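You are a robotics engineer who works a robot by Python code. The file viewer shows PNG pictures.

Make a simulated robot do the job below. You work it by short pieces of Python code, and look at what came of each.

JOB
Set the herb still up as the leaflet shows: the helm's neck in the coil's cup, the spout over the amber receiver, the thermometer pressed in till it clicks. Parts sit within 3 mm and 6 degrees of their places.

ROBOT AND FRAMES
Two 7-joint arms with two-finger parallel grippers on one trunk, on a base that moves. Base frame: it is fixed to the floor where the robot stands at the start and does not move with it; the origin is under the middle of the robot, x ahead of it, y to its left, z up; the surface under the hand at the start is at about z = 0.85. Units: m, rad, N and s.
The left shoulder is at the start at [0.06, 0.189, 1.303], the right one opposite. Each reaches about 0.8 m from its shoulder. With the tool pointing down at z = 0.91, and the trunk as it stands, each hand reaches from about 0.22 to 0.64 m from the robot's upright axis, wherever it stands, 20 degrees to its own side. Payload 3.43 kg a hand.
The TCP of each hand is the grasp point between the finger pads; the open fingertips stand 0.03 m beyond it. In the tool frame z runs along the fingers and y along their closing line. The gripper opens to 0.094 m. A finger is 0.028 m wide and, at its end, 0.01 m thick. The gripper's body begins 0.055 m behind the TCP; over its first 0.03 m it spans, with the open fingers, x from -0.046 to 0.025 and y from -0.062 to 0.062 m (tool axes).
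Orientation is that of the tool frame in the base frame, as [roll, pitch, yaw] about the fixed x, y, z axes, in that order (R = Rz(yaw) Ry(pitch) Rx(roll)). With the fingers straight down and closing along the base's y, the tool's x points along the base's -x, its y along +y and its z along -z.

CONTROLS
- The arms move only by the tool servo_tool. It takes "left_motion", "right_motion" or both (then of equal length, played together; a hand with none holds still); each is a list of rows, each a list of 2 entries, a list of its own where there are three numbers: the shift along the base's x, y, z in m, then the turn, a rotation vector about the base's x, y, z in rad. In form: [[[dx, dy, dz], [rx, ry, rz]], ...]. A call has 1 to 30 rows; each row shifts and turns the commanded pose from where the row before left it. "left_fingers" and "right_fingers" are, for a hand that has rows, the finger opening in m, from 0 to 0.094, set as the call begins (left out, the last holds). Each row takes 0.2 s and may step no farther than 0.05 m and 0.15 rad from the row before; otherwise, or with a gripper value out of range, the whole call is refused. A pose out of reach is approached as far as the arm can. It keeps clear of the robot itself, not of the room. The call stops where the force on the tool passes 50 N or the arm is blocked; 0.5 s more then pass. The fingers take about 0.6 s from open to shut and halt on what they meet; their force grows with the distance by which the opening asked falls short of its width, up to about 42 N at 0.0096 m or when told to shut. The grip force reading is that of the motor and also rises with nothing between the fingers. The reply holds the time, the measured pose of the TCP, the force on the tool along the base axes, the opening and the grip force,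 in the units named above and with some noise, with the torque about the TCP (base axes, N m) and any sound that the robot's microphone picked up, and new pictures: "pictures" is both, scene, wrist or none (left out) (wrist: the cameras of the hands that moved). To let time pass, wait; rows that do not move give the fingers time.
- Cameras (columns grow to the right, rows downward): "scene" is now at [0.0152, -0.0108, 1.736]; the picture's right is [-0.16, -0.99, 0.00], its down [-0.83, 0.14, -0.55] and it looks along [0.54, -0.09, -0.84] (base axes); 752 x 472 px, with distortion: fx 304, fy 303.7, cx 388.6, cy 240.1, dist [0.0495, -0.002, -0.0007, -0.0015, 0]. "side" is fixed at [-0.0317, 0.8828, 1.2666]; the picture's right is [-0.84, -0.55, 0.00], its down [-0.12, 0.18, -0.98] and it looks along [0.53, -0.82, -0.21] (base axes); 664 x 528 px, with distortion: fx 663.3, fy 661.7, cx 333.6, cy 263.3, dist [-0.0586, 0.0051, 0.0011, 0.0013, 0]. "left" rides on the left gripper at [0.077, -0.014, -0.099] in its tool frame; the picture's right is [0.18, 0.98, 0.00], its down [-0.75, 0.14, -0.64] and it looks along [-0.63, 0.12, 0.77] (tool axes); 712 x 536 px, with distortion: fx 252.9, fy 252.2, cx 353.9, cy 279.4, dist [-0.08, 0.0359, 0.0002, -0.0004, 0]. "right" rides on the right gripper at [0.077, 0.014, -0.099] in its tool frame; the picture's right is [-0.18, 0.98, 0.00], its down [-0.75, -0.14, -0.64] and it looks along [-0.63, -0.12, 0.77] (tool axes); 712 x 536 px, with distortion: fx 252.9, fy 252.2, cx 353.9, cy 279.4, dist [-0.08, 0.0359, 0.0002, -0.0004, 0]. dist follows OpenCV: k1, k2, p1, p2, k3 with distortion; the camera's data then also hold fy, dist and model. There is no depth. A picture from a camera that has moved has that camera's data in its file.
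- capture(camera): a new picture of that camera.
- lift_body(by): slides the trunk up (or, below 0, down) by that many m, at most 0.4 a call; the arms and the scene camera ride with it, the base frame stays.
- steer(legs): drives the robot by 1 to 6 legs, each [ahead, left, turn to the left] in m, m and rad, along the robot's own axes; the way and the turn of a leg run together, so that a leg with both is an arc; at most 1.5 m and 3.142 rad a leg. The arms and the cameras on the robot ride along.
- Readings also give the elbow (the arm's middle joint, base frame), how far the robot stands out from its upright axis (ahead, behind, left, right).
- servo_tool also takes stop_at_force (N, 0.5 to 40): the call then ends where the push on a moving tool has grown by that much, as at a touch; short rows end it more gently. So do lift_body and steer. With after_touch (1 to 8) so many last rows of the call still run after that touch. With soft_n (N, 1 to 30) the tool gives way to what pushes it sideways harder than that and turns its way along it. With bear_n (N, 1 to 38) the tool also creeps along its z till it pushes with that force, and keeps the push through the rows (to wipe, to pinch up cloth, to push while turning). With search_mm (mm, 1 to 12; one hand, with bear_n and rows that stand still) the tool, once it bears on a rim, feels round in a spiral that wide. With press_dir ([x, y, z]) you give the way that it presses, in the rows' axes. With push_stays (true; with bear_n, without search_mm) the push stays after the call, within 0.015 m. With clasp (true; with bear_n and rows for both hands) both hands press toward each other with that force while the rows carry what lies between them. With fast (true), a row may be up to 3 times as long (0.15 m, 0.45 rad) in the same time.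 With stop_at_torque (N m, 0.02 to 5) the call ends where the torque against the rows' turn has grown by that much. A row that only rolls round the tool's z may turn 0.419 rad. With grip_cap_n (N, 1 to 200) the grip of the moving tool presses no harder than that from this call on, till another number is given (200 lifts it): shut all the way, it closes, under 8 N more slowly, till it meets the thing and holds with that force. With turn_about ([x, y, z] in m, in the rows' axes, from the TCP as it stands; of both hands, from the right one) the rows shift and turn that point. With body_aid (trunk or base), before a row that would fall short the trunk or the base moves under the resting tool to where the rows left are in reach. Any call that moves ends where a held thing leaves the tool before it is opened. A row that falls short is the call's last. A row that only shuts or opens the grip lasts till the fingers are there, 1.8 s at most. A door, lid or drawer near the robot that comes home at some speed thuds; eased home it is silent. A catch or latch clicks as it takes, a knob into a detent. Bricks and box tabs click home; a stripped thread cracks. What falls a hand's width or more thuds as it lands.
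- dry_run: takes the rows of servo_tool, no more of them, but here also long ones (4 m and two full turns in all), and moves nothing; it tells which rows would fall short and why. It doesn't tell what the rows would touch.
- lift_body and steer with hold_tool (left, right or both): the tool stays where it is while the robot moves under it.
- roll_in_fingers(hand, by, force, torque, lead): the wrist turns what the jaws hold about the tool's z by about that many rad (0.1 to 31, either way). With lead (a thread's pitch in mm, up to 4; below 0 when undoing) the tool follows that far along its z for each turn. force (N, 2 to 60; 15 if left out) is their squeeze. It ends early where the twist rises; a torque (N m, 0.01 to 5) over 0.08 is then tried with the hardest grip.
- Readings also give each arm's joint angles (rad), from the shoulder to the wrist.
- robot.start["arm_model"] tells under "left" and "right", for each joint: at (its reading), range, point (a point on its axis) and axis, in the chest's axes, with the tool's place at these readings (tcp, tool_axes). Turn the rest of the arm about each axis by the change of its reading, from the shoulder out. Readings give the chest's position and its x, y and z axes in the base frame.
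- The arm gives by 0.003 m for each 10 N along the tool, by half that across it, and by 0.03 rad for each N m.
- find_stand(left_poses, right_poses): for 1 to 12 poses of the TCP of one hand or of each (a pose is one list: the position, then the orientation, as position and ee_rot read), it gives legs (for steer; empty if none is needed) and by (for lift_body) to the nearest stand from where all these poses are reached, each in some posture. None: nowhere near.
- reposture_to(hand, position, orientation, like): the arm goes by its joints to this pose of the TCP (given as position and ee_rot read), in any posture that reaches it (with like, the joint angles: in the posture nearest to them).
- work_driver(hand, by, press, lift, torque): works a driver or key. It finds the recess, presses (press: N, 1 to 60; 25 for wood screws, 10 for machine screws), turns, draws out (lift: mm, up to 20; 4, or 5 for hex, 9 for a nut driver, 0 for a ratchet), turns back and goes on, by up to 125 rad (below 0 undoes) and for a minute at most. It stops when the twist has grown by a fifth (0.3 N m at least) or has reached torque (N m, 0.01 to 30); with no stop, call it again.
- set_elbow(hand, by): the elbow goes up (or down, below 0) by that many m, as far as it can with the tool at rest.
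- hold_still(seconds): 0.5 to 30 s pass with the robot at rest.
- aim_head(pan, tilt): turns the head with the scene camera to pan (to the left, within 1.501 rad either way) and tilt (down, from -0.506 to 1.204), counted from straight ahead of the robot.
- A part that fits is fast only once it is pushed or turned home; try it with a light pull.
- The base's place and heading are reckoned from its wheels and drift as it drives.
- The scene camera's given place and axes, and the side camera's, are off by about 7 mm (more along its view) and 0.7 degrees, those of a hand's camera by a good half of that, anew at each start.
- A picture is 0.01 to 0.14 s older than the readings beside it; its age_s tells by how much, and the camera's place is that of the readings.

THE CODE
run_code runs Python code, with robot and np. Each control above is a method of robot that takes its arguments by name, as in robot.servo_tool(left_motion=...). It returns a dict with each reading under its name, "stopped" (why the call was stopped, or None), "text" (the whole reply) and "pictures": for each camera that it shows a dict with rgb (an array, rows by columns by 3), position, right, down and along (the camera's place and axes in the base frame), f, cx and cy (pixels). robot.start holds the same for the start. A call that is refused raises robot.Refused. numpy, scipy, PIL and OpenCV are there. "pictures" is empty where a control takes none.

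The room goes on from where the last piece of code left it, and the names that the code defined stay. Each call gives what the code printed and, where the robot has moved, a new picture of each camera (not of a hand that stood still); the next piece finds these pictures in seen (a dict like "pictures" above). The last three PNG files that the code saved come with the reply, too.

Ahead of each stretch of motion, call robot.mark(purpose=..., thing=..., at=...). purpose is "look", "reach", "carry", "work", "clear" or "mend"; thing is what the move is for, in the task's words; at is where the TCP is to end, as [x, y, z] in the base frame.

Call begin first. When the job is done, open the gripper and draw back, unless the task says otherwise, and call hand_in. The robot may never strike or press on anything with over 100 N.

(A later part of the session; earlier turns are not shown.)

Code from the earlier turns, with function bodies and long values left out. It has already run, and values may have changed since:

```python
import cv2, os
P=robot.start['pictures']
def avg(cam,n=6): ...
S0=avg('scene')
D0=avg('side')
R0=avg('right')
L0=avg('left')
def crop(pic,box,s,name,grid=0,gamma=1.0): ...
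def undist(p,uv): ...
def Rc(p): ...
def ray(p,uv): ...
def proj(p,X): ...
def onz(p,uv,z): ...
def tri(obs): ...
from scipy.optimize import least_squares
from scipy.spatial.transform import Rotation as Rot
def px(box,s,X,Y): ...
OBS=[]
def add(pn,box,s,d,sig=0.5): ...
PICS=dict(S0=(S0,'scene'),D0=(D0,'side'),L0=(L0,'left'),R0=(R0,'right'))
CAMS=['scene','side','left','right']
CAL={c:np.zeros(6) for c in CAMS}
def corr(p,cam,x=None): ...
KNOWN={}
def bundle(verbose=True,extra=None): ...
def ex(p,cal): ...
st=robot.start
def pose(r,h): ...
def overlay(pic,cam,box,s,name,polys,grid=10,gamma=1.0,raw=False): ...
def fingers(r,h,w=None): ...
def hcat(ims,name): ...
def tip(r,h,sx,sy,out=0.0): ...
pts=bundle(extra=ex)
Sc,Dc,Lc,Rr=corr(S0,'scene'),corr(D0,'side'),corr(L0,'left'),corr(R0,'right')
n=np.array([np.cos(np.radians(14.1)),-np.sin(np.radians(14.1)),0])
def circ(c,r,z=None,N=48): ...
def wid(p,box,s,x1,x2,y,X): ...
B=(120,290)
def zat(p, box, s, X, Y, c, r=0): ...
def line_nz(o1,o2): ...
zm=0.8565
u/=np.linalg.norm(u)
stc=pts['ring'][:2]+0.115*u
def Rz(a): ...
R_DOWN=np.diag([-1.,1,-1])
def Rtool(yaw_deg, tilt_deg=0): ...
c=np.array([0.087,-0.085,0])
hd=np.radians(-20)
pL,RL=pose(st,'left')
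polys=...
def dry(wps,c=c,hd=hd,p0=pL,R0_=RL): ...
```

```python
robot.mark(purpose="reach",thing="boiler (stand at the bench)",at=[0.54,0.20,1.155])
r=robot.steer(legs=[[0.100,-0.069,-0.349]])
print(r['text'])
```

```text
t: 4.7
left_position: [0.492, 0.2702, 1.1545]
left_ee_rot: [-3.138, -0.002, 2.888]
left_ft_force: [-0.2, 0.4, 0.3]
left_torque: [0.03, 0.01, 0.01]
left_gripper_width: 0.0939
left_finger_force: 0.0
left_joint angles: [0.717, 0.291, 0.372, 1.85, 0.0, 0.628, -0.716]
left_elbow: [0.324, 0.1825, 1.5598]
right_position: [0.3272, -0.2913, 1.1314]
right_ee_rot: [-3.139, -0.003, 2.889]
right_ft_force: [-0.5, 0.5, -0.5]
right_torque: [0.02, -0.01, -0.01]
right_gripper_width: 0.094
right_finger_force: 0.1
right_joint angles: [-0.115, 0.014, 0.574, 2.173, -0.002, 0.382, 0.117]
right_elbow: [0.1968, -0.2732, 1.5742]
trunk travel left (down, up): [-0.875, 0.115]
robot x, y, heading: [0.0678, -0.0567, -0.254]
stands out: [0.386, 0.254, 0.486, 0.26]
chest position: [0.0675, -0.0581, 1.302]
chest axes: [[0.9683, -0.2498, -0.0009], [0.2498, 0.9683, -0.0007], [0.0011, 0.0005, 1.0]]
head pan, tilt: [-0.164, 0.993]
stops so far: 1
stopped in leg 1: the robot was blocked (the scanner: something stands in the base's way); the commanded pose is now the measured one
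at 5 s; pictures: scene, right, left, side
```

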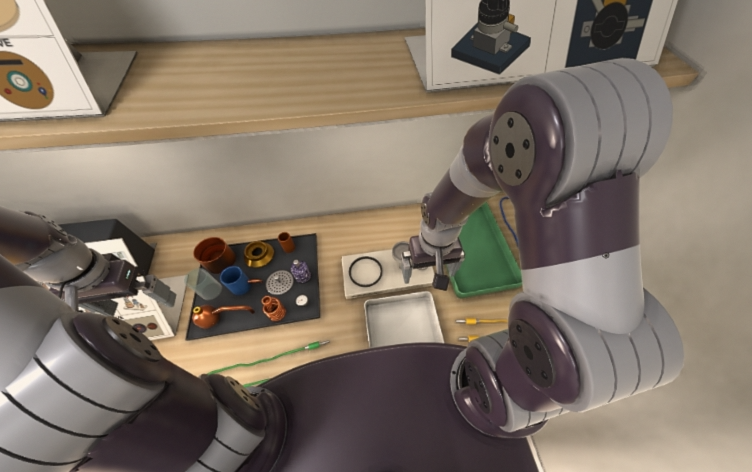

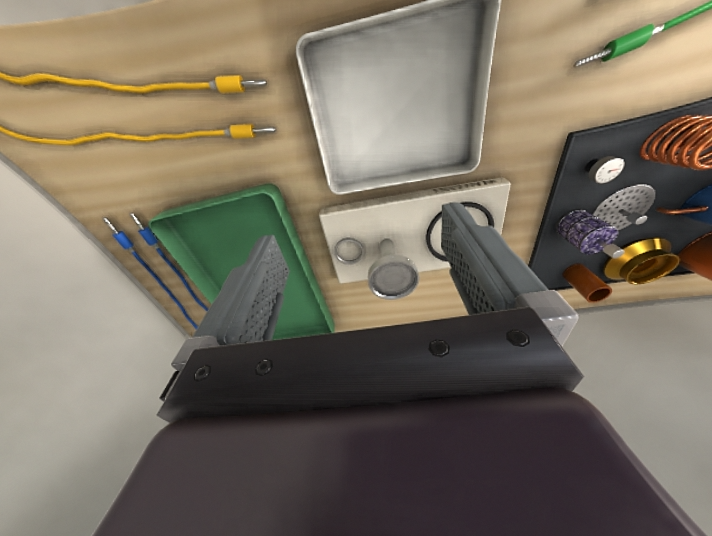

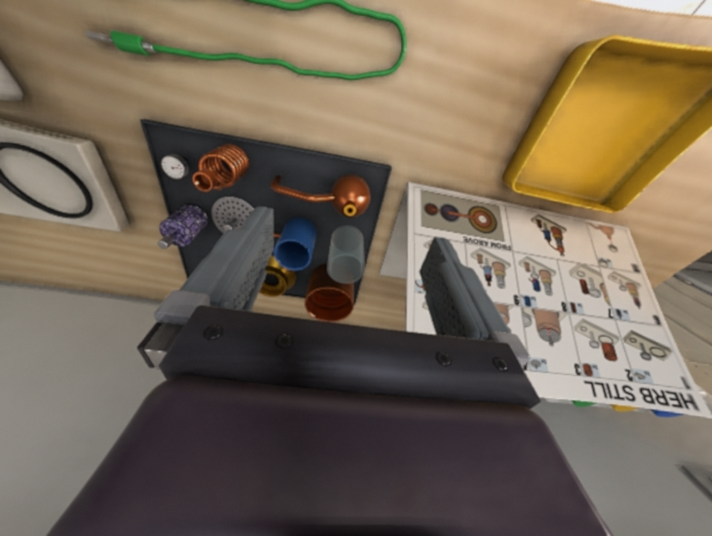

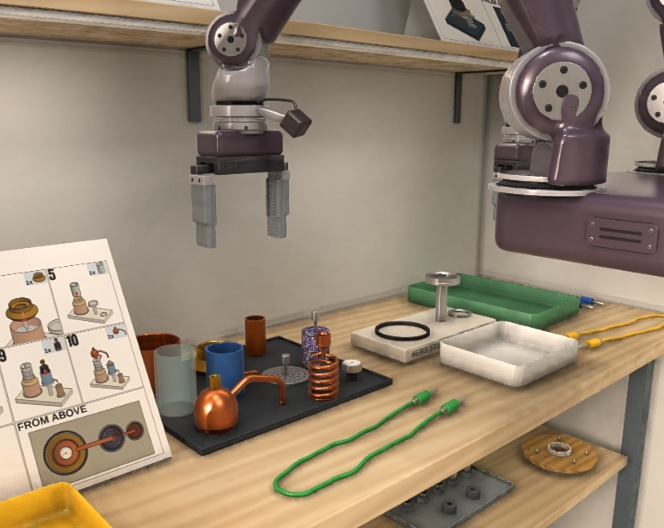

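```python
r1=r
pL,RL=pose(r1,'left')
def dry(wps):
    rows=[];p,R=pL,RL
    for P_,R_ in wps:
        P_=np.array(P_); rows.append([list(P_-p),list(Rot.from_matrix(R_@R.T).as_rotvec())]);p,R=P_,R_
    return robot.dry_run(left_motion=rows)['text'][:420]
for nm,P_,R_ in [('boiler',[.732,.207,.92],Rtool(-14)),('boiler+',[.742,.207,.92],Rtool(-14)),('lid',[.7055,.095,.91],Rtool(-14)),('recv',[.70,0,.92],Rtool(76)),('sring',[.459,-.364,.94],Rtool(-104)),('sring2',[.459,-.364,.94],Rtool(76))]:
    print(nm,dry([(P_,R_)]))
S1=avg('scene'); D1=avg('side'); R1=avg('right'); L1=avg('left')
im=crop(L1,(400,175,712,425),4.5,'a.png'); im.rotate(180).save('a.png')
crop(L1,(130,105,400,330),5,'b.png',grid=20,gamma=0.7)
crop(R1,(305,115,712,320),3.5,'c.png',grid=20)
```

```text
boiler left hand would fall short: row 1 (row 1: joint 6 at its end (1 is at the shoulder); short by 0.009 m and 0.0 rad; no clear posture reaches the last pose from here; it does with the base 0.1 m ahead and 0.0 to the left; it does with the tool turned by [0.14, -0.227, 0.0] rad about the base axes; with body_aid the robot looks for a place from which the rows are in reach)
boiler+ left hand would fall short: row 1 (row 1: joint 6 at its end (1 is at the shoulder); short by 0.022 m and 0.0 rad; no clear posture reaches the last pose from here; it does with the base 0.1 m ahead and 0.0 to the left; it does with the tool turned by [0.262, -0.454, 0.0] rad about the base axes; with body_aid the robot looks for a place from which the rows are in reach)
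lid every row is in reach
recv every row is in reach
sring left hand would fall short: row 1 (row 1: the arm would meet the other arm; short by 0.016 m and 0.035 rad; no clear posture reaches the last pose from here; it does with the base 0.0 m ahead and -0.1 to the left; it does with the tool turned by [-0.262, 0.07, 0.0] rad about the base axes; with body_aid the robot looks for a place from which the rows are in reach)
sring2 left hand would fall short: row 1 (row 1: the arm would meet the other arm; short by 0.015 m and 0.035 rad; no clear posture reaches the last pose from here; it does with the base 0.0 m ahead and -0.1 to the left; it does with the tool turned by [-0.262, 0.07, 0.0] rad about the base axes; with body_aid the robot looks for a place from which the rows are in reach)
at 5 s; pictures: scene, side, a.png, b.png, c.png
```

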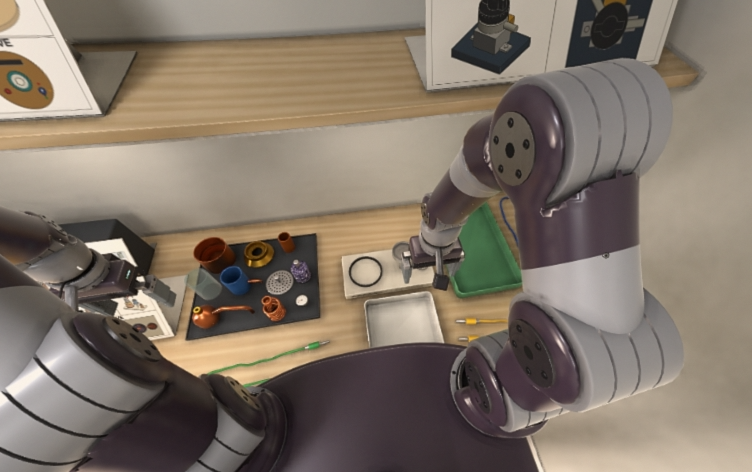

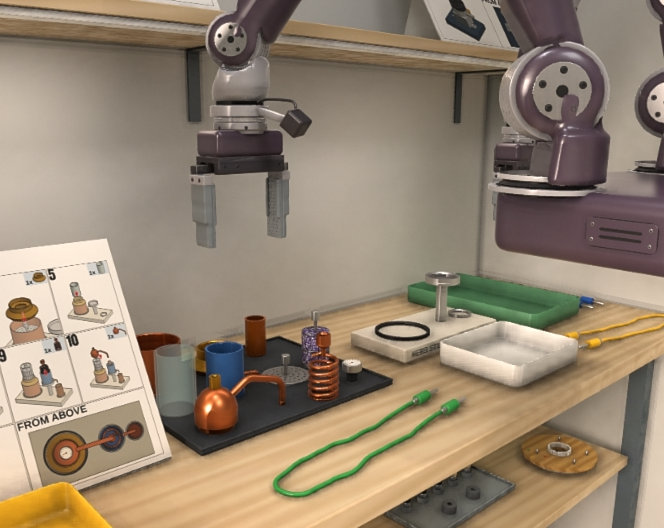

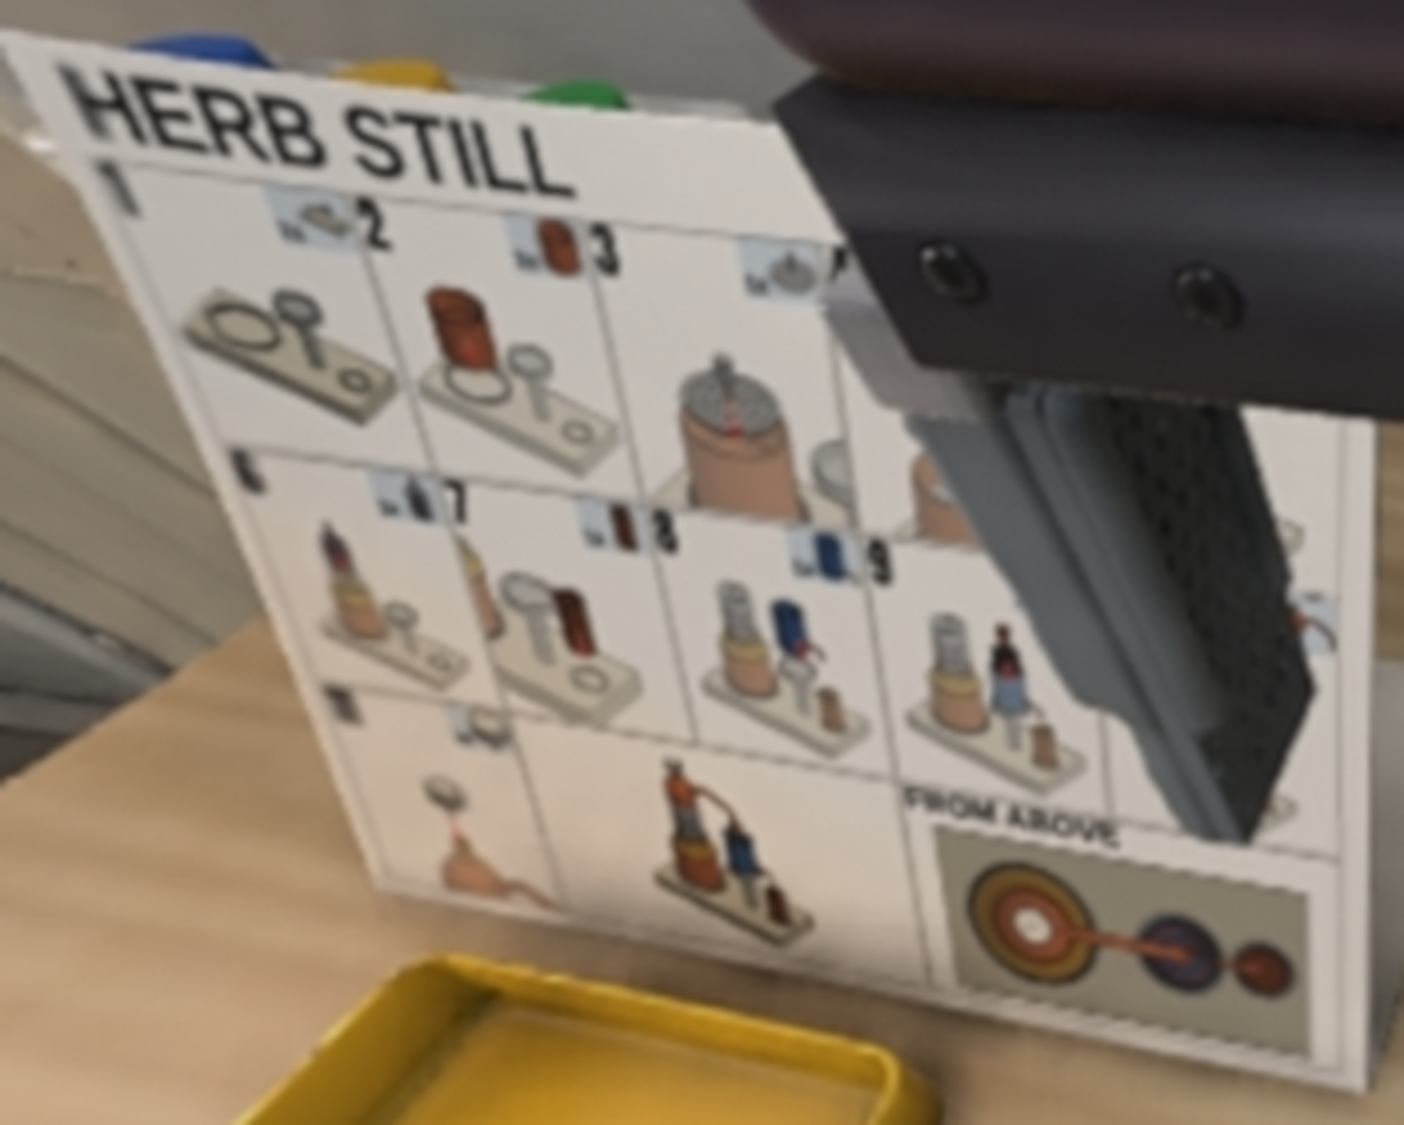

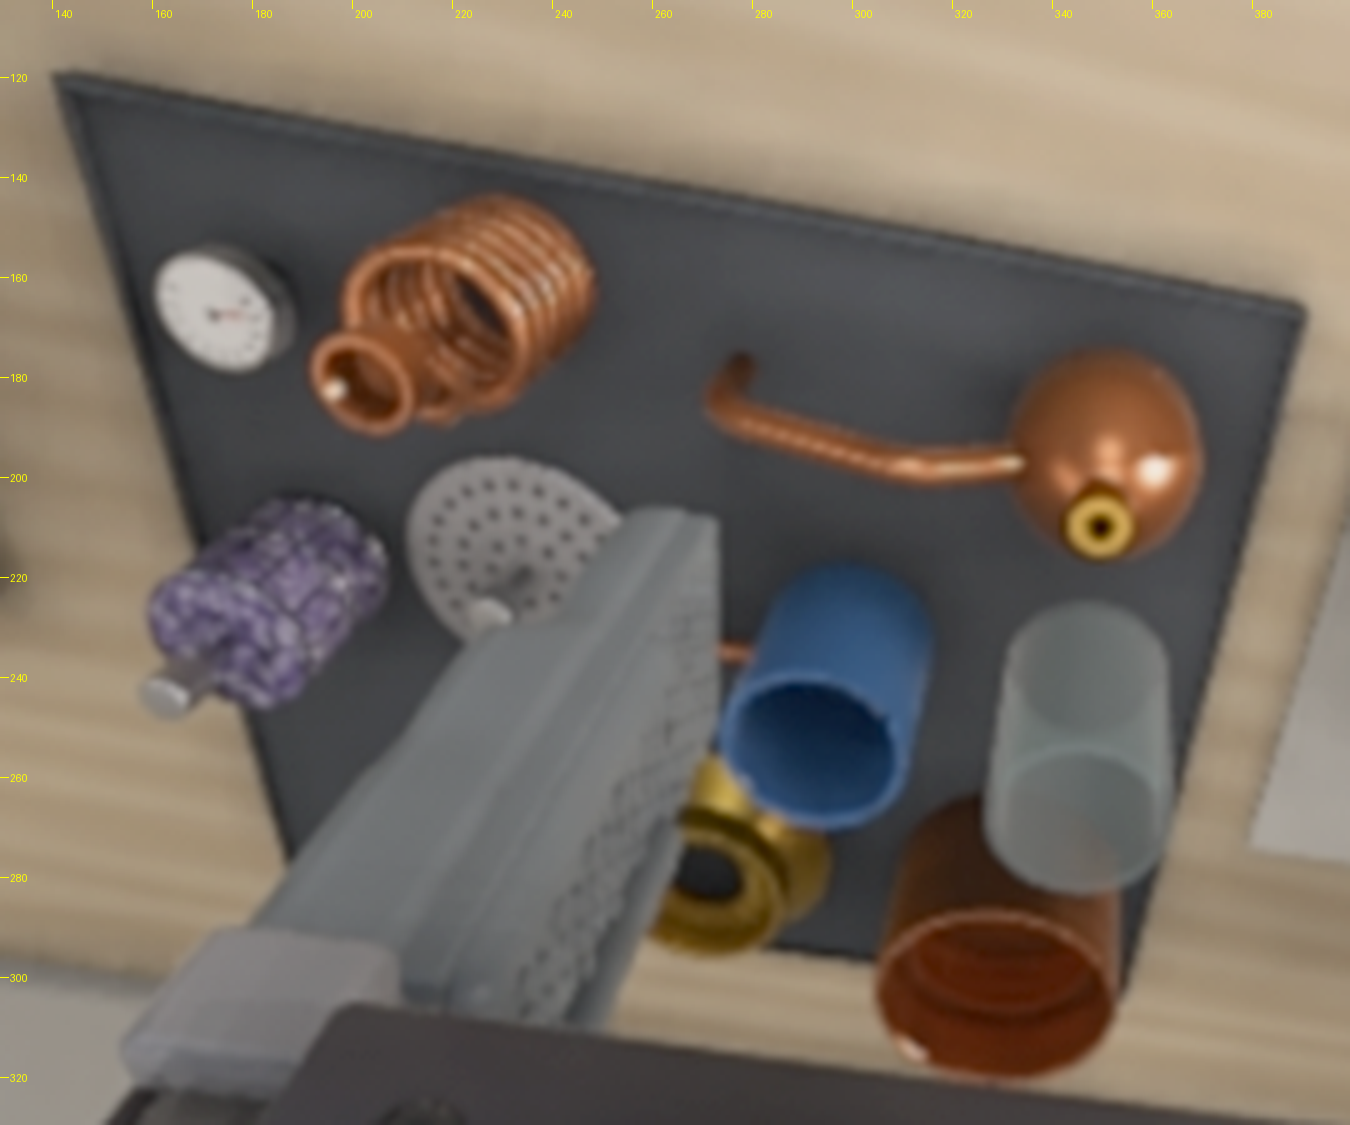

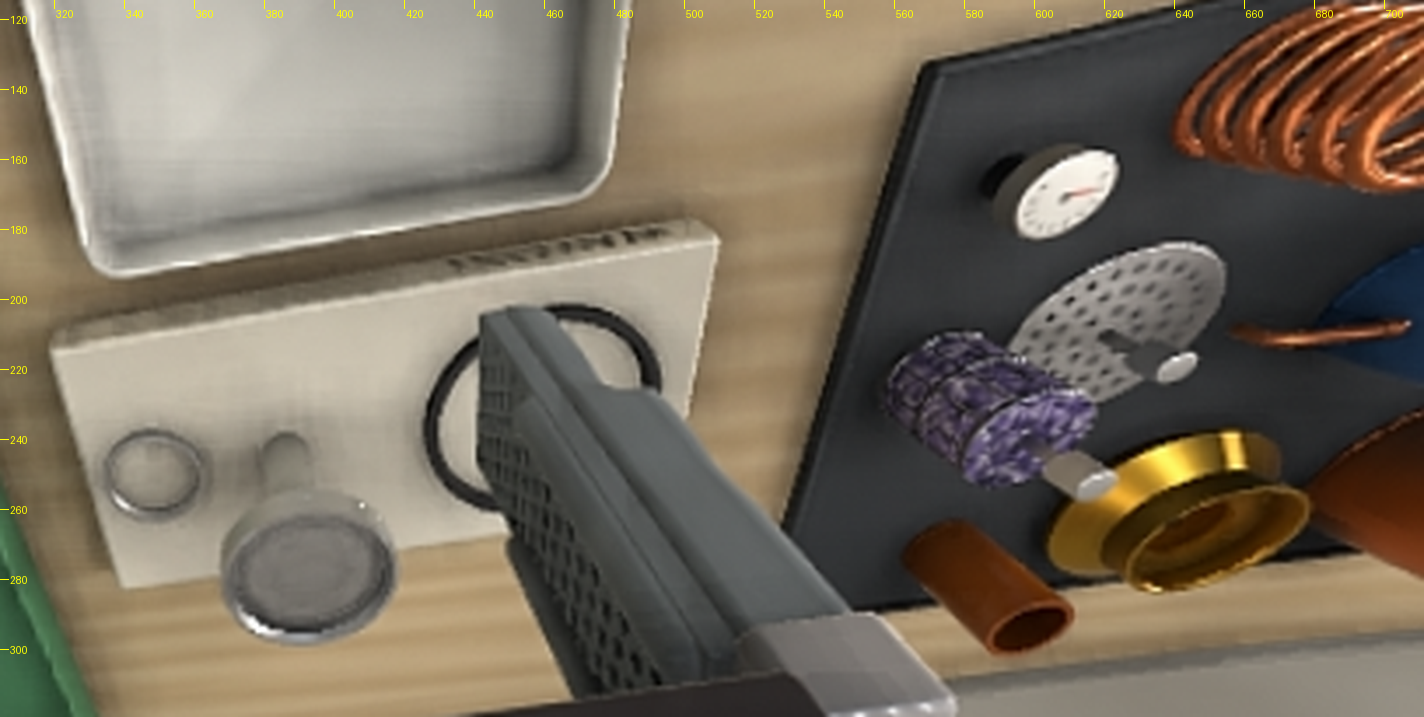

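```python
def avg(cam,n=5):
    ps=[];rs=[]
    for i in range(n):
        r=robot.capture(camera=cam); ps.append(r['pictures'][cam]); rs.append(r)
    p=dict(ps[-1]); p['rgb']=np.mean([q['rgb'] for q in ps],0).round().astype(np.uint8)
    for k in('position','right','down','along'): p[k]=np.mean([q[k] for q in ps],0)
    p['sd']=(np.std([q['position'] for q in ps],0),np.std([q['along'] for q in ps],0))
    if 'left_position' in rs[0]:
        for h in('left','right'):
            p[h+'_position']=np.mean([q[h+'_position'] for q in rs],0)
            p[h+'_ee_rot']=Rot.from_euler('xyz',[q[h+'_ee_rot'] for q in rs]).mean().as_euler('xyz')
            p[h+'_gripper_width']=np.mean([q[h+'_gripper_width'] for q in rs])
    return p
S1=avg('scene'); D1=avg('side'); R1=avg('right'); L1=avg('left')
print(L1['sd'],L1.keys()); print(robot.capture(camera='left').keys())
print(L1['position'],L1['along'],r1['pictures']['left']['position'],r1['pictures']['left']['along'])
hcat([overlay(D1,'side',(180,200,300,260),7,'t.png',fingers(r1,'left')),crop(L1,(0,105,140,240),4,'t.png',grid=20)],'a.png')
crop(S1,(180,225,450,345),5,'b.png',grid=20)
os.remove('t.png')
```

```text
(array([0., 0., 0.]), array([0., 0., 0.])) dict_keys(['position', 'right', 'down', 'along', 'f', 'cx', 'cy', 'fy', 'dist', 'model', 'age_s', 'rgb', 'sd'])
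dict_keys(['stopped', 'text', 'taken', 'pictures'])
Traceback (most recent call last):
  File "code14", line 17, in <module>
    print(L1['position'],L1['along'],r1['pictures']['left']['position'],r1['pictures']['left']['along'])
                                     ~~~~~~~~~~~~~~^^^^^^^^
KeyError: 'left'
at 5 s; pictures: none, as the robot has not moved
```

```python
a=robot.capture(camera='left'); b=robot.capture(camera='left')
print(a['text'],a['taken'],np.abs(a['pictures']['left']['rgb'].astype(int)-b['pictures']['left']['rgb']).mean())
for nm,rr,pp in(('0',st,L0),('1',r1,L1)):
    p,R=pose(rr,'left'); print(nm,R.T@(pp['position']-p),(R.T@Rc(pp)).round(4).T.tolist())
print(P['left']['position'],L0['position'],P['left']['along'],L0['along'])
hcat([overlay(D1,'side',(180,200,300,260),7,'t.png',fingers(r1,'left')),crop(L1,(0,105,140,240),4,'t.png',grid=20)],'a.png')
crop(S1,(180,225,450,345),5,'b.png',grid=20)
os.remove('t.png')
```

```text
taken  3.3804825940522107
0 [ 0.07700553 -0.01391434 -0.09855186] [[0.1845, 0.9828, 0.0015], [-0.7539, 0.1425, -0.6413], [-0.6305, 0.1172, 0.7673]]
1 [ 0.07665596 -0.01624437 -0.09848916] [[0.1864, 0.9825, -0.0023], [-0.7542, 0.1416, -0.6412], [-0.6297, 0.1212, 0.7673]]
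[0.2532 0.4098 1.2537] [0.2532 0.4098 1.2537] [ 0.6289  0.1179 -0.7685] [ 0.6289  0.1179 -0.7685]
at 5 s; pictures: a.png, b.png
```

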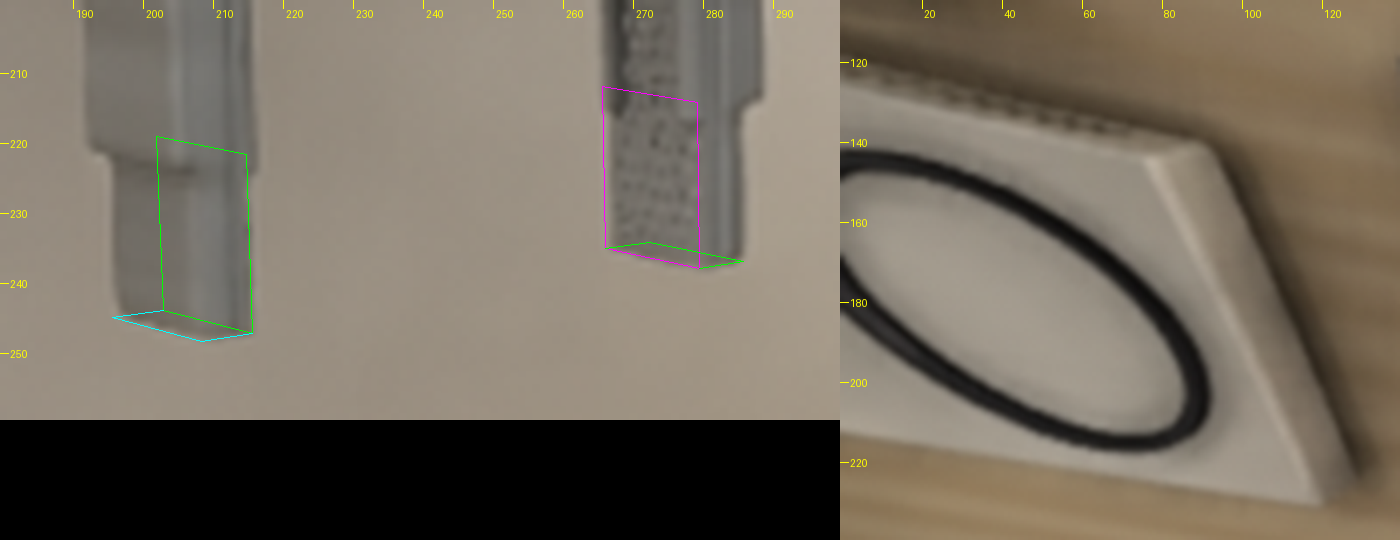

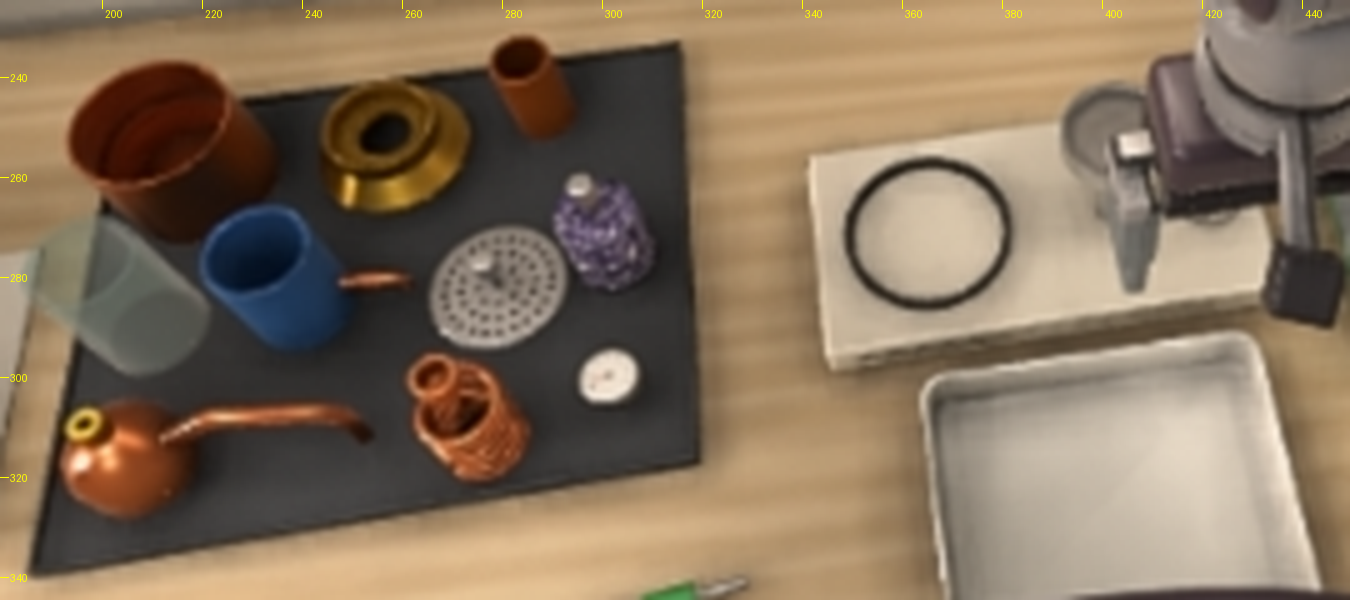

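```python
PICS.update(S1=(S1,'scene'),D1=(D1,'side'),L1=(L1,'left'),R1=(R1,'right'))
add('L1',(130,105),5,dict(mFR=(52,74),mFL=(1308,311),thermo=(216,314),cup=(362,384),helm=(1100,526),basket=(163,697),sieve=(487,615),blue=(812,748),glass=(1073,822),boiler=(996,996),neck=(741,362)))
add('L1',(0,105),4,dict(bFL=(305,160),bBL=(481,503)),0.7)
add('R1',(305,115),3.5,dict(bFR=(51,351),bFL=(720,240),sring=(153,476),stand=(309,578),mFR=(925,63),thermo=(1068,196),sieve=(1177,367),basket=(1096,484),recv=(1031,626),lid=(1219,537)))
add('S1',(180,225),5,dict(mFL=(30,574),mFR=(701,461),mBR=(680,42),thermo=(608,376),sieve=(482,263),basket=(579,185),helm=(84,424),cup=(432,376),recv=(518,58),blue=(254,249),boiler=(146,123),lid=(380,127),ring=(928,232),bBL=(809,157),bFL=(828,356)))
add('S0',(245,180),9,dict(boiler=(371,197),lid=(700,280)))
add('D0',(340,255),6,dict(stand=(615,123)))
PRE={'S0','L0','R0'}; PREK={k for k in KNOWN}
DRIFT=np.zeros(3)
def drift_pic(p,d):
    q=dict(p);R=Rz(d[2]); q['position']=R@p['position']+[d[0],d[1],0]
    for k in('right','down','along'): q[k]=R@p[k]
    return q
def bundle(verbose=True,extra=None,show=None):
    names=sorted({o[1] for o in OBS}); X0=[]
    for nme in names:
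        ob=[(PICS[o[0]][0],o[2]) for o in OBS if o[1]==nme]
        X0.append(KNOWN[nme][0] if nme in KNOWN else tri(ob)[0])
    idx={k:[j for j,o in enumerate(OBS) if o[0]==k] for k in PICS}
    pi=np.array([names.index(o[1]) for o in OBS]); UV=np.array([o[2] for o in OBS]); SG=np.array([o[3] for o in OBS])
    def f(x):
        cal={c:x[6*i:6*i+6] for i,c in enumerate(CAMS)}; d=x[24:27]; X=x[27:].reshape(-1,3)
        pts=dict(zip(names,X)); res=np.zeros((len(OBS),2))
        for k,v in PICS.items():
            if not idx[k]: continue
            q=corr(v[0],v[1],cal[v[1]])
            if k in PRE: q=drift_pic(q,d)
            j=idx[k]; res[j]=(proj(q,X[pi[j]])-UV[j])/SG[j,None]
        r=[res.ravel()]
        for c in CAMS:
            s=1 if c in('scene','side') else 0.6
            r.append(cal[c]/(s*np.array([.004,.004,.007,.007,.007,.007])))
        r.append(d/np.array([.003,.003,.006]))
        for nme,(Xk,sg) in KNOWN.items():
            if nme in pts:
                if nme in PREK: Xk=Rz(d[2])@Xk+[d[0],d[1],0]
                r.append((pts[nme]-Xk)/sg)
        if extra: r.append(extra(pts,cal))
        return np.concatenate(r)
    s=least_squares(f,np.r_[np.concatenate([CAL[c] for c in CAMS]),DRIFT,np.ravel(X0)],x_scale=0.005,loss='soft_l1',f_scale=2)
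    for i,c in enumerate(CAMS): CAL[c]=s.x[6*i:6*i+6]
    DRIFT[:]=s.x[24:27]
    pts=dict(zip(names,s.x[27:].reshape(-1,3)))
    C=np.linalg.pinv(s.jac.T@s.jac); sd=np.sqrt(np.diag(C))
    if verbose:
        for i,c in enumerate(CAMS): print(c,np.round(CAL[c][:3]*1e3,1),np.round(np.degrees(CAL[c][3:]),2),np.round(sd[6*i:6*i+3]*1e3,1),np.round(np.degrees(sd[6*i+3:6*i+6]),2))
        print('drift',DRIFT.round(4))
        for i,nme in enumerate(names):
            if show is None and nme in KNOWN: continue
            if show is not None and nme not in show: continue
            print(nme,np.round(pts[nme],4),np.round(sd[27+3*i:30+3*i]*1e3,1),' '.join(f"{o[0]}({s.fun[2*j]*o[3]:.1f},{s.fun[2*j+1]*o[3]:.1f})" for j,o in enumerate(OBS) if o[1]==nme))
    return pts
pts=bundle(extra=ex)
```

```text
scene [ 2.8 -0.  15. ] [-0.19  0.49 -0.04] [3.  2.9 1.8] [0.18 0.18 0.11]
side [ 4.9 -3.2 -1.2] [ 0.15  0.34 -0.43] [2.1 1.3 2.9] [0.09 0.12 0.13]
left [ 0.2  1.1 -5.1] [ 0.36  0.18 -0.05] [0.5 0.6 0.9] [0.16 0.11 0.09]
right [-1.3  1.4  3. ] [ 0.01 -0.24  0.32] [0.6 0.6 0.9] [0.16 0.14 0.09]
drift [-0.0001 -0.0003 -0.0009]
bBL [ 0.5866 -0.1454  0.8776] [1.3 1.  1.1] D0(-0.2,-0.6) S0(0.0,-0.1) R0(0.1,-0.5) L1(-0.4,0.3) S1(-0.2,0.1)
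bFL [ 0.4559 -0.1123  0.8777] [0.9 0.7 1.1] D0(-0.6,-0.2) S0(0.5,-0.4) R0(-0.4,-0.0) L1(0.5,-0.5) R1(-0.0,-0.8) S1(-0.0,-0.7)
bFR [ 0.3858 -0.3802  0.8777] [1.  1.3 1.1] D0(-0.4,-0.1) S0(-0.2,0.7) R0(0.3,0.3) R1(-0.6,-0.1)
basket [ 0.5782 -0.0147  0.9516] [0.9 0.7 1.1] S0(-0.2,0.2) D0(0.4,0.0) L0(0.2,0.2) L1(-0.1,0.2) R1(0.0,-0.0) S1(0.2,-0.0)
blue [0.6245 0.1643 0.9289] [1.3 0.9 1.4] S0(-0.2,0.1) D0(0.2,0.1) L1(0.1,0.5) S1(0.3,0.4)
boiler [0.7362 0.2079 0.9289] [3.  1.  3.2] L1(0.0,0.2) S1(0.5,0.1) S0(-0.5,0.2)
cup [0.4952 0.0852 0.9539] [0.7 0.6 1. ] S0(-0.0,0.3) D0(0.0,0.3) L0(0.2,-0.1) R0(0.0,0.7) L1(-0.3,-0.1) S1(-0.2,0.0)
glass [0.6469 0.2451 0.9435] [1.5 0.9 1.5] S0(0.6,-0.1) D0(0.1,-0.1) L1(0.4,-0.1)
helm [0.5555 0.2595 0.93  ] [1.  0.7 1.2] S0(-0.3,0.3) D0(0.2,0.1) R0(-0.1,0.4) L1(-0.0,-0.1) S1(-0.2,-0.0)
lid [0.7043 0.0925 0.8963] [2.3 1.5 2.2] R1(-0.0,0.0) S1(-0.1,-0.0) S0(0.1,0.2)
mBR [ 0.7213 -0.0971  0.8571] [1.8 1.4 1.4] S0(-0.1,-0.3) D0(0.1,-0.2) L0(0.1,-0.3) S1(-0.1,-0.1)
mFL [0.5212 0.324  0.8571] [1.1 0.8 1.3] S0(-0.3,0.4) D0(-0.3,0.8) L0(-0.1,1.4) R0(-0.8,-0.6) L1(-0.3,-0.4) S1(-0.3,0.0)
mFR [ 0.4334 -0.0244  0.8569] [0.9 1.  1.3] S0(-0.0,0.0) D0(-0.1,0.4) L0(-0.3,-0.7) L1(-0.3,0.1) R1(2.5,1.0) S1(-0.0,-0.6)
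neck [0.5265 0.1481 0.8552] [1.2 0.9 1.5] S0(-0.1,-0.1) D0(0.4,-0.1) L0(0.2,-0.3) L1(0.2,0.4)
recv [ 0.6999 -0.001   0.9228] [1.4 0.9 1.4] S0(-0.1,0.3) D0(0.2,-0.3) L0(0.5,-0.2) R1(0.0,0.5) S1(0.3,0.2)
ring [ 0.5032 -0.1955  0.8831] [1.3 1.1 1.5] D0(0.2,0.2) R0(0.2,0.3) S1(0.2,0.0)
sieve [0.5892 0.0561 0.8918] [1.1 0.8 1.2] S0(0.4,-0.2) D0(-0.0,0.2) L0(-0.1,-0.4) L1(0.1,0.4) R1(0.2,-0.3) S1(0.1,-0.5)
sring [ 0.4586 -0.3663  0.8844] [1.3 1.4 1.7] D0(0.1,0.0) S0(0.1,-0.1) R1(0.1,0.0)
stand [ 0.4748 -0.3064  0.9715] [1.3 1.  1.4] R1(0.1,0.2) D0(0.2,0.2)
thermo [0.4915 0.0078 0.8846] [0.9 0.7 1.1] S0(-0.1,0.2) D0(-0.2,0.1) L0(0.1,0.3) L1(-0.3,0.0) R1(-0.1,-0.3) S1(0.1,-0.2)
at 5 s; pictures: none, as the robot has not moved
```

```python
from scipy.spatial.transform import Slerp
LAST=r1
LOG=[]
def cur(h): return pose(LAST,h)
def plan(p0,R0,wps,v=0.04,w=0.12,blend=0.03,N=None):
    Ps=[np.array(p0,float)]+[np.array(a[0],float) for a in wps]; Rs=[R0]+[a[1] for a in wps]
    K=len(Ps); sl=Slerp(np.arange(K),Rot.from_matrix(Rs))
    L=[np.linalg.norm(Ps[i+1]-Ps[i]) for i in range(K-1)]
    lin=lambda u:(lambda i:Ps[i]+(u-i)*(Ps[i+1]-Ps[i]))(min(int(u),K-2))
    us=np.linspace(0,K-1,200*(K-1)+1); X=np.array([lin(u) for u in us])
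    for i in range(1,K-1):
        if L[i-1]<1e-6 or L[i]<1e-6: continue
        a=min(.5,blend/L[i-1]); b=min(.5,blend/L[i]); A,C=lin(i-a),lin(i+b)
        for j,u in enumerate(us):
            if i-a<u<i+b:
                s=.5*(u-(i-a))/a if u<i else .5+.5*(u-i)/b
                X[j]=(1-s)**2*A+2*s*(1-s)*Ps[i]+s*s*C
    Q=sl(us); cost=np.maximum(np.linalg.norm(np.diff(X,axis=0),axis=1)/v,(Q[1:]*Q[:-1].inv()).magnitude()/w)+1e-9
    cs=np.r_[0,np.cumsum(cost)]; T=cs[-1]
    if N is None: N=int(np.ceil(T+1.5)) if T>0.3 else 1
    k=np.arange(N); wt=np.minimum(1,np.minimum((k+0.75)/2.2,(N-1-k+0.6)/2.4)); s=np.r_[0,np.cumsum(wt)]/wt.sum()*T
    uu=np.clip(np.interp(s,cs,us),0,K-1); Pp=np.array([np.interp(uu,us,X[:,i]) for i in range(3)]).T; Qq=sl(uu)
    rows=[[list(map(float,Pp[i+1]-Pp[i])),list(map(float,(Qq[i+1]*Qq[i].inv()).as_rotvec()))] for i in range(N)]
    return rows,Pp,Qq
SH=np.array([0.173,0.111,1.303])
def shelf_clear(Pp,Qq):
    m=1
    for p,q in zip(Pp,Qq):
        W=p-0.205*q.as_matrix()[:,2]; d=W-SH; D=np.linalg.norm(d); a,b=0.3215,0.2727
        hdir=np.r_[d[:2]/np.linalg.norm(d[:2]),0]; el=np.arctan2(d[2],np.linalg.norm(d[:2]))
        al=np.arccos(np.clip((a*a+D*D-b*b)/(2*a*D),-1,1)); E=SH+a*(np.cos(el+al)*hdir+np.sin(el+al)*np.array([0,0,1]))
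        for s in np.linspace(0,1,12):
            x=W+s*(E-W); dn=max(0,0.552-x@n); dz=max(0,1.392-x[2],x[2]-1.42)
            m=min(m,np.hypot(dn,dz)-0.038)
    return m
def go(wps,fingers=None,right=None,dryrun=False,v=0.04,w=0.12,blend=0.03,hold=0,quiet=False,**kw):
    global LAST
    rows,Pp,Qq=plan(*cur('left'),wps,v,w,blend); args={}
    if right is not None:
        rr,_,_=plan(*cur('right'),right,v,w,blend); N=max(len(rows),len(rr))
        rows,Pp,Qq=plan(*cur('left'),wps,v,w,blend,N); args['right_motion']=plan(*cur('right'),right,v,w,blend,N)[0]+[[[0,0,0],[0,0,0]]]*hold
    rows=rows+[[[0,0,0],[0,0,0]]]*hold
    args['left_motion']=rows; sc=shelf_clear(Pp,Qq)
    if dryrun:
        print(len(rows),'rows; shelf',round(sc,3),robot.dry_run(**args)['text'][:500]); return
    assert sc>0.008,sc
    if fingers is not None: args['left_fingers']=fingers
    LAST=robot.servo_tool(**args,**kw); LOG.append(LAST)
    if not quiet: rep(wps[-1])
    return LAST
def rep(tg=None):
    r=LAST; p,R=cur('left')
    print('t',r['t'],'pos',p.round(4),'F',r['left_ft_force'],'T',r['left_torque'],'w',r['left_gripper_width'],'grip',r['left_finger_force'],'stopped:',r['stopped'])
    if tg is not None: print('   err mm',((p-np.array(tg[0]))*1e3).round(1),'deg',np.degrees(Rot.from_matrix(R@tg[1].T).as_rotvec()).round(2),'q',r['left_joint angles'])
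    known=('t:','left_','right_','trunk travel','robot x','stands out','chest','head pan')
    ex_=[l for l in r['text'].split('\n') if not l.startswith(known)]
    if ex_: print('   ',' | '.join(ex_))
RB=Rtool(-14,10); bo=pts['boiler']
RW=[([0.27,-0.43,1.13],Rtool(40,45))]
go([([bo[0]-0.02,bo[1],1.01],RB)],right=RW,dryrun=True)
go([([bo[0]-0.02,bo[1],1.01],RB),([bo[0],bo[1],0.975],RB),([bo[0],bo[1],0.934],RB),([bo[0],bo[1],1.03],RB)],right=RW,dryrun=True)
go([([.5,-.1,1.1],Rtool(30)),([.459,-.366,1.03],Rtool(76)),([.459,-.366,.945],Rtool(76))],right=RW,dryrun=True,v=0.08,w=0.2)
```

```text
12 rows; shelf 0.049 every row is in reach
13 rows; shelf 0.047 every row is in reach
12 rows; shelf 0.048 every row is in reach
at 5 s; pictures: scene, side
```

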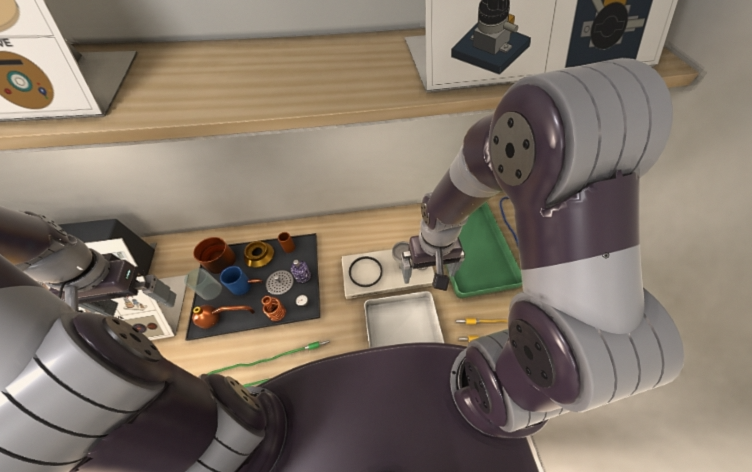

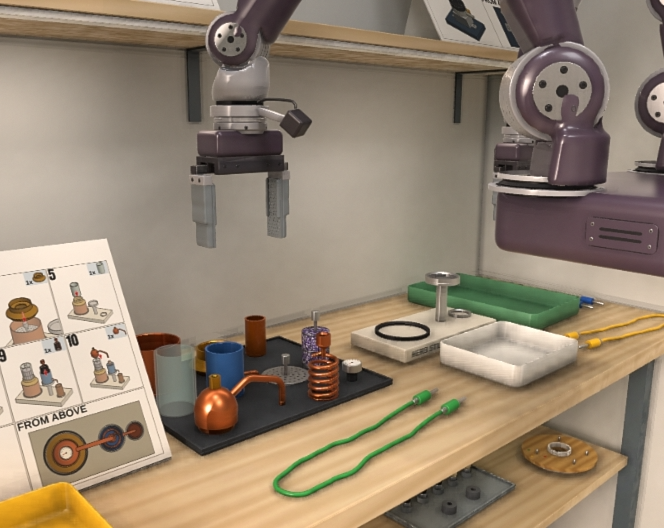

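```python
robot.mark(purpose="reach",thing="boiler",at=[float(bo[0]),float(bo[1]),0.934])
go([([bo[0]-0.006,bo[1],1.0],RB)],right=RW)
print(LAST['right_position'],LAST['right_joint angles'],LAST['chest position'])
```

```text
t 8.2 pos [0.7292 0.2074 1.0005] F [0.0, -0.5, 0.2] T [-0.02, -0.01, -0.02] w 0.0939 grip 0.0 stopped: None
   err mm [-1.  -0.5  0.5] deg [ 0.19 -0.07  0.08] q [0.454, 1.21, 0.138, 0.976, 0.117, 0.661, -0.532]
    left joints allow a turn about the tool's z of: [2.443, -3.491] | right joints allow a turn about the tool's z of: [5.934, -0.175] | stops so far: 1
[0.2696, -0.4297, 1.1318] [1.028, -0.007, 1.026, 1.772, 0.904, 0.972, -2.745] [0.0678, -0.0585, 1.3055]
at 8 s; pictures: scene, right, left, side
```

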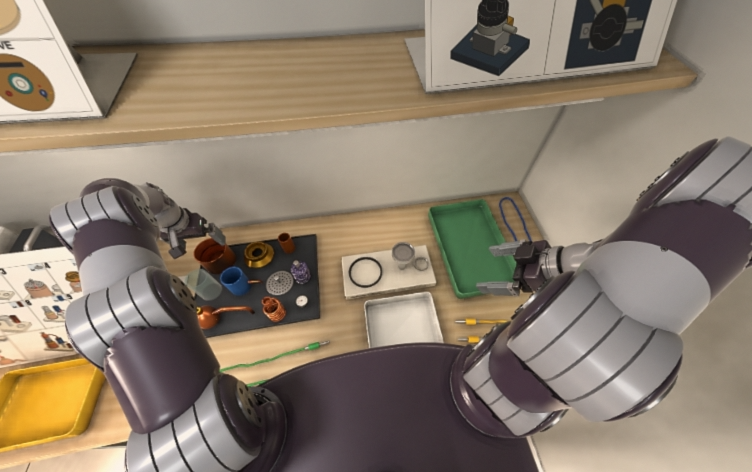

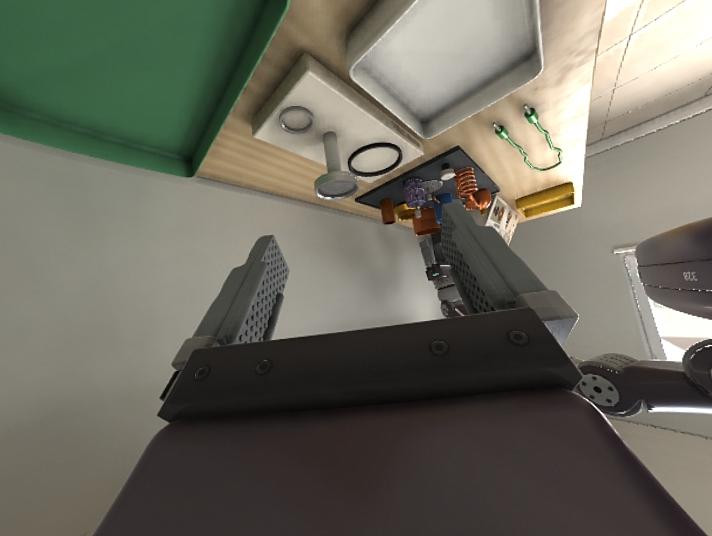

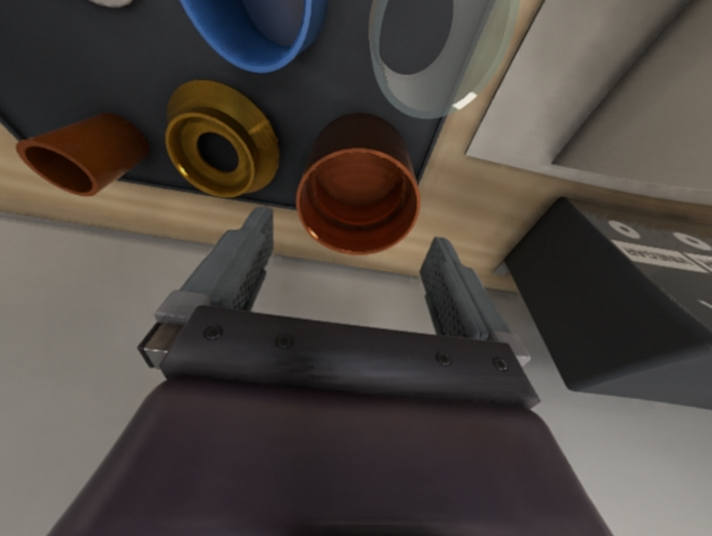

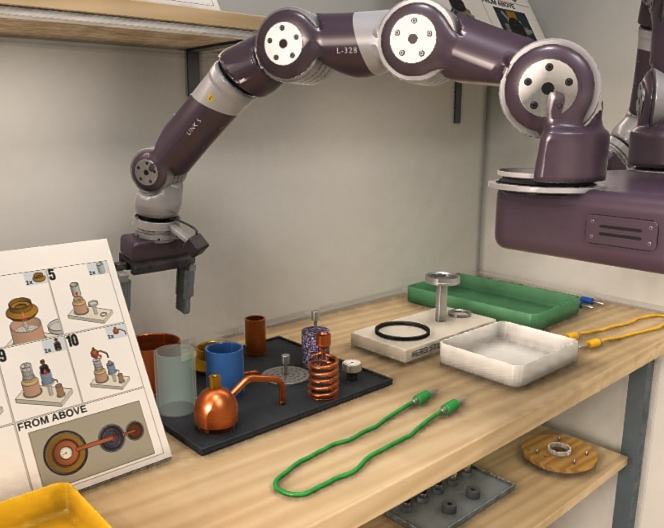

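```python
from scipy.ndimage import map_coordinates, gaussian_filter
L2=avg('left'); R2=avg('right'); S2=avg('scene')
PICS.update(L2=(L2,'left'),R2=(R2,'right'),S2=(S2,'scene'))
def cp(name):
    p,c=PICS[name]; q=corr(p,c)
    return drift_pic(q,DRIFT) if name in PRE else q
def edges(q,C,r,W=2.5,N=72,arc=None,mode='edge',axes=None):
    a=np.linspace(0,2*np.pi,N,endpoint=False) if arc is None else np.concatenate([np.radians(np.arange(x,y,360/N)) for x,y in arc])
    e1,e2=(np.array([1.,0,0]),np.array([0,1.,0])) if axes is None else axes
    X=lambda a:np.array(C)+r*(np.cos(a)[:,None]*e1+np.sin(a)[:,None]*e2)
    uv=proj(q,X(a)); tg=proj(q,X(a+1e-3))-uv; tg/=np.linalg.norm(tg,axis=1)[:,None]; nr=np.c_[tg[:,1],-tg[:,0]]
    s=np.arange(-W-1,W+1.01,0.1); img=np.sqrt(q['rgb'].astype(float)); out=[]
    for p_,t_,n_ in zip(uv,tg,nr):
        if not(4<p_[0]<img.shape[1]-5 and 4<p_[1]<img.shape[0]-5): continue
        pr=0
        for o in(-1,0,1):
            xy=p_+o*t_+s[:,None]*n_
            pr=pr+np.array([map_coordinates(img[...,c],[xy[:,1],xy[:,0]],order=1) for c in range(3)]).T
        pr=gaussian_filter(pr/3,(5,0),mode='nearest')
        g=np.linalg.norm(np.gradient(pr,axis=0),axis=1) if mode=='edge' else (pr.sum(1) if mode=='bright' else -pr.sum(1))
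        gi=g[10:-10]; k=np.argmax(gi)
        if k in(0,len(gi)-1): continue
        out.append(p_+s[10+k]*n_)
    return np.array(out)
def cres(q,uv,C,r):
    X=onz(q,uv,C[2]); d=X[:,:2]-np.array(C[:2]); Y=np.c_[np.array(C[:2])+d/np.linalg.norm(d,axis=1)[:,None]*r,np.full(len(d),C[2])]
    a=np.arctan2(d[:,1],d[:,0]); T=proj(q,Y+1e-5*np.c_[-np.sin(a),np.cos(a),0*a])-proj(q,Y); T/=np.linalg.norm(T,axis=1)[:,None]
    e=uv-proj(q,Y); return e[:,0]*T[:,1]-e[:,1]*T[:,0]
def fitc(views,C,r,fixz=False,fixr=False,W=2.5,mode='edge',it=2,name=''):
    # views: list of pic names or (name, arcs)
    x=np.r_[C,r].astype(float); free=[0,1]+([] if fixz else [2])+([] if fixr else [3])
    for i in range(it):
        E=[]
        for v in views:
            nm,arc=(v,None) if isinstance(v,str) else v
            q=cp(nm); E.append((q,edges(q,x[:3],x[3],W if i==0 else min(W,1.8),arc=arc,mode=mode)))
        def f(y):
            z=x.copy(); z[free]=y; return np.concatenate([cres(q,uv,z[:3],z[3]) for q,uv in E])
        s=least_squares(f,x[free],loss='cauchy',f_scale=0.4,x_scale=1e-3); x[free]=s.x
    print(name,'c',x[:3].round(4),'dia',round(2*x[3],4),'n',len(s.fun),'med px',np.median(np.abs(s.fun)).round(2))
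    return x
def ov(name,box,s,polys,out='t.png',gamma=1.0,grid=20): return overlay(cp(name),None,box,s,out,polys,grid=grid,gamma=gamma,raw=True)
xb=fitc(['L2'],[.7362,.2079,.929],.0435,fixz=True,W=5,name='boiler')
xb=fitc(['L2','L1','S2'],xb[:3],xb[3],name='boiler')
xr=fitc(['L2','R1','L0',('D1',None)],pts['recv'],.018,name='recv')
xl=fitc(['L2','R1'],pts['lid'],.033,W=3,name='lid')
ov('L2',(0,60,440,270),3.3,[circ(xb[:3],xb[3]),circ(xb[:3],xb[3],.854),circ(xr[:3],xr[3]),circ(xr[:3],xr[3],.854),circ(xl[:3],xl[3]),circ(xl[:3],.0435,.866)],'a.png',gamma=0.6)
crop(R2,(235,40,500,240),5,'b.png',grid=20)
```

```text
boiler c [0.738  0.2079 0.929 ] dia 0.0865 n 61 med px 0.36
boiler c [0.7356 0.2076 0.9324] dia 0.0841 n 198 med px 0.43
recv c [ 6.987e-01 -9.000e-04  9.233e-01] dia 0.0322 n 249 med px 0.59
lid c [0.7057 0.093  0.8959] dia 0.0649 n 98 med px 0.77
at 8 s; pictures: a.png, b.png
```

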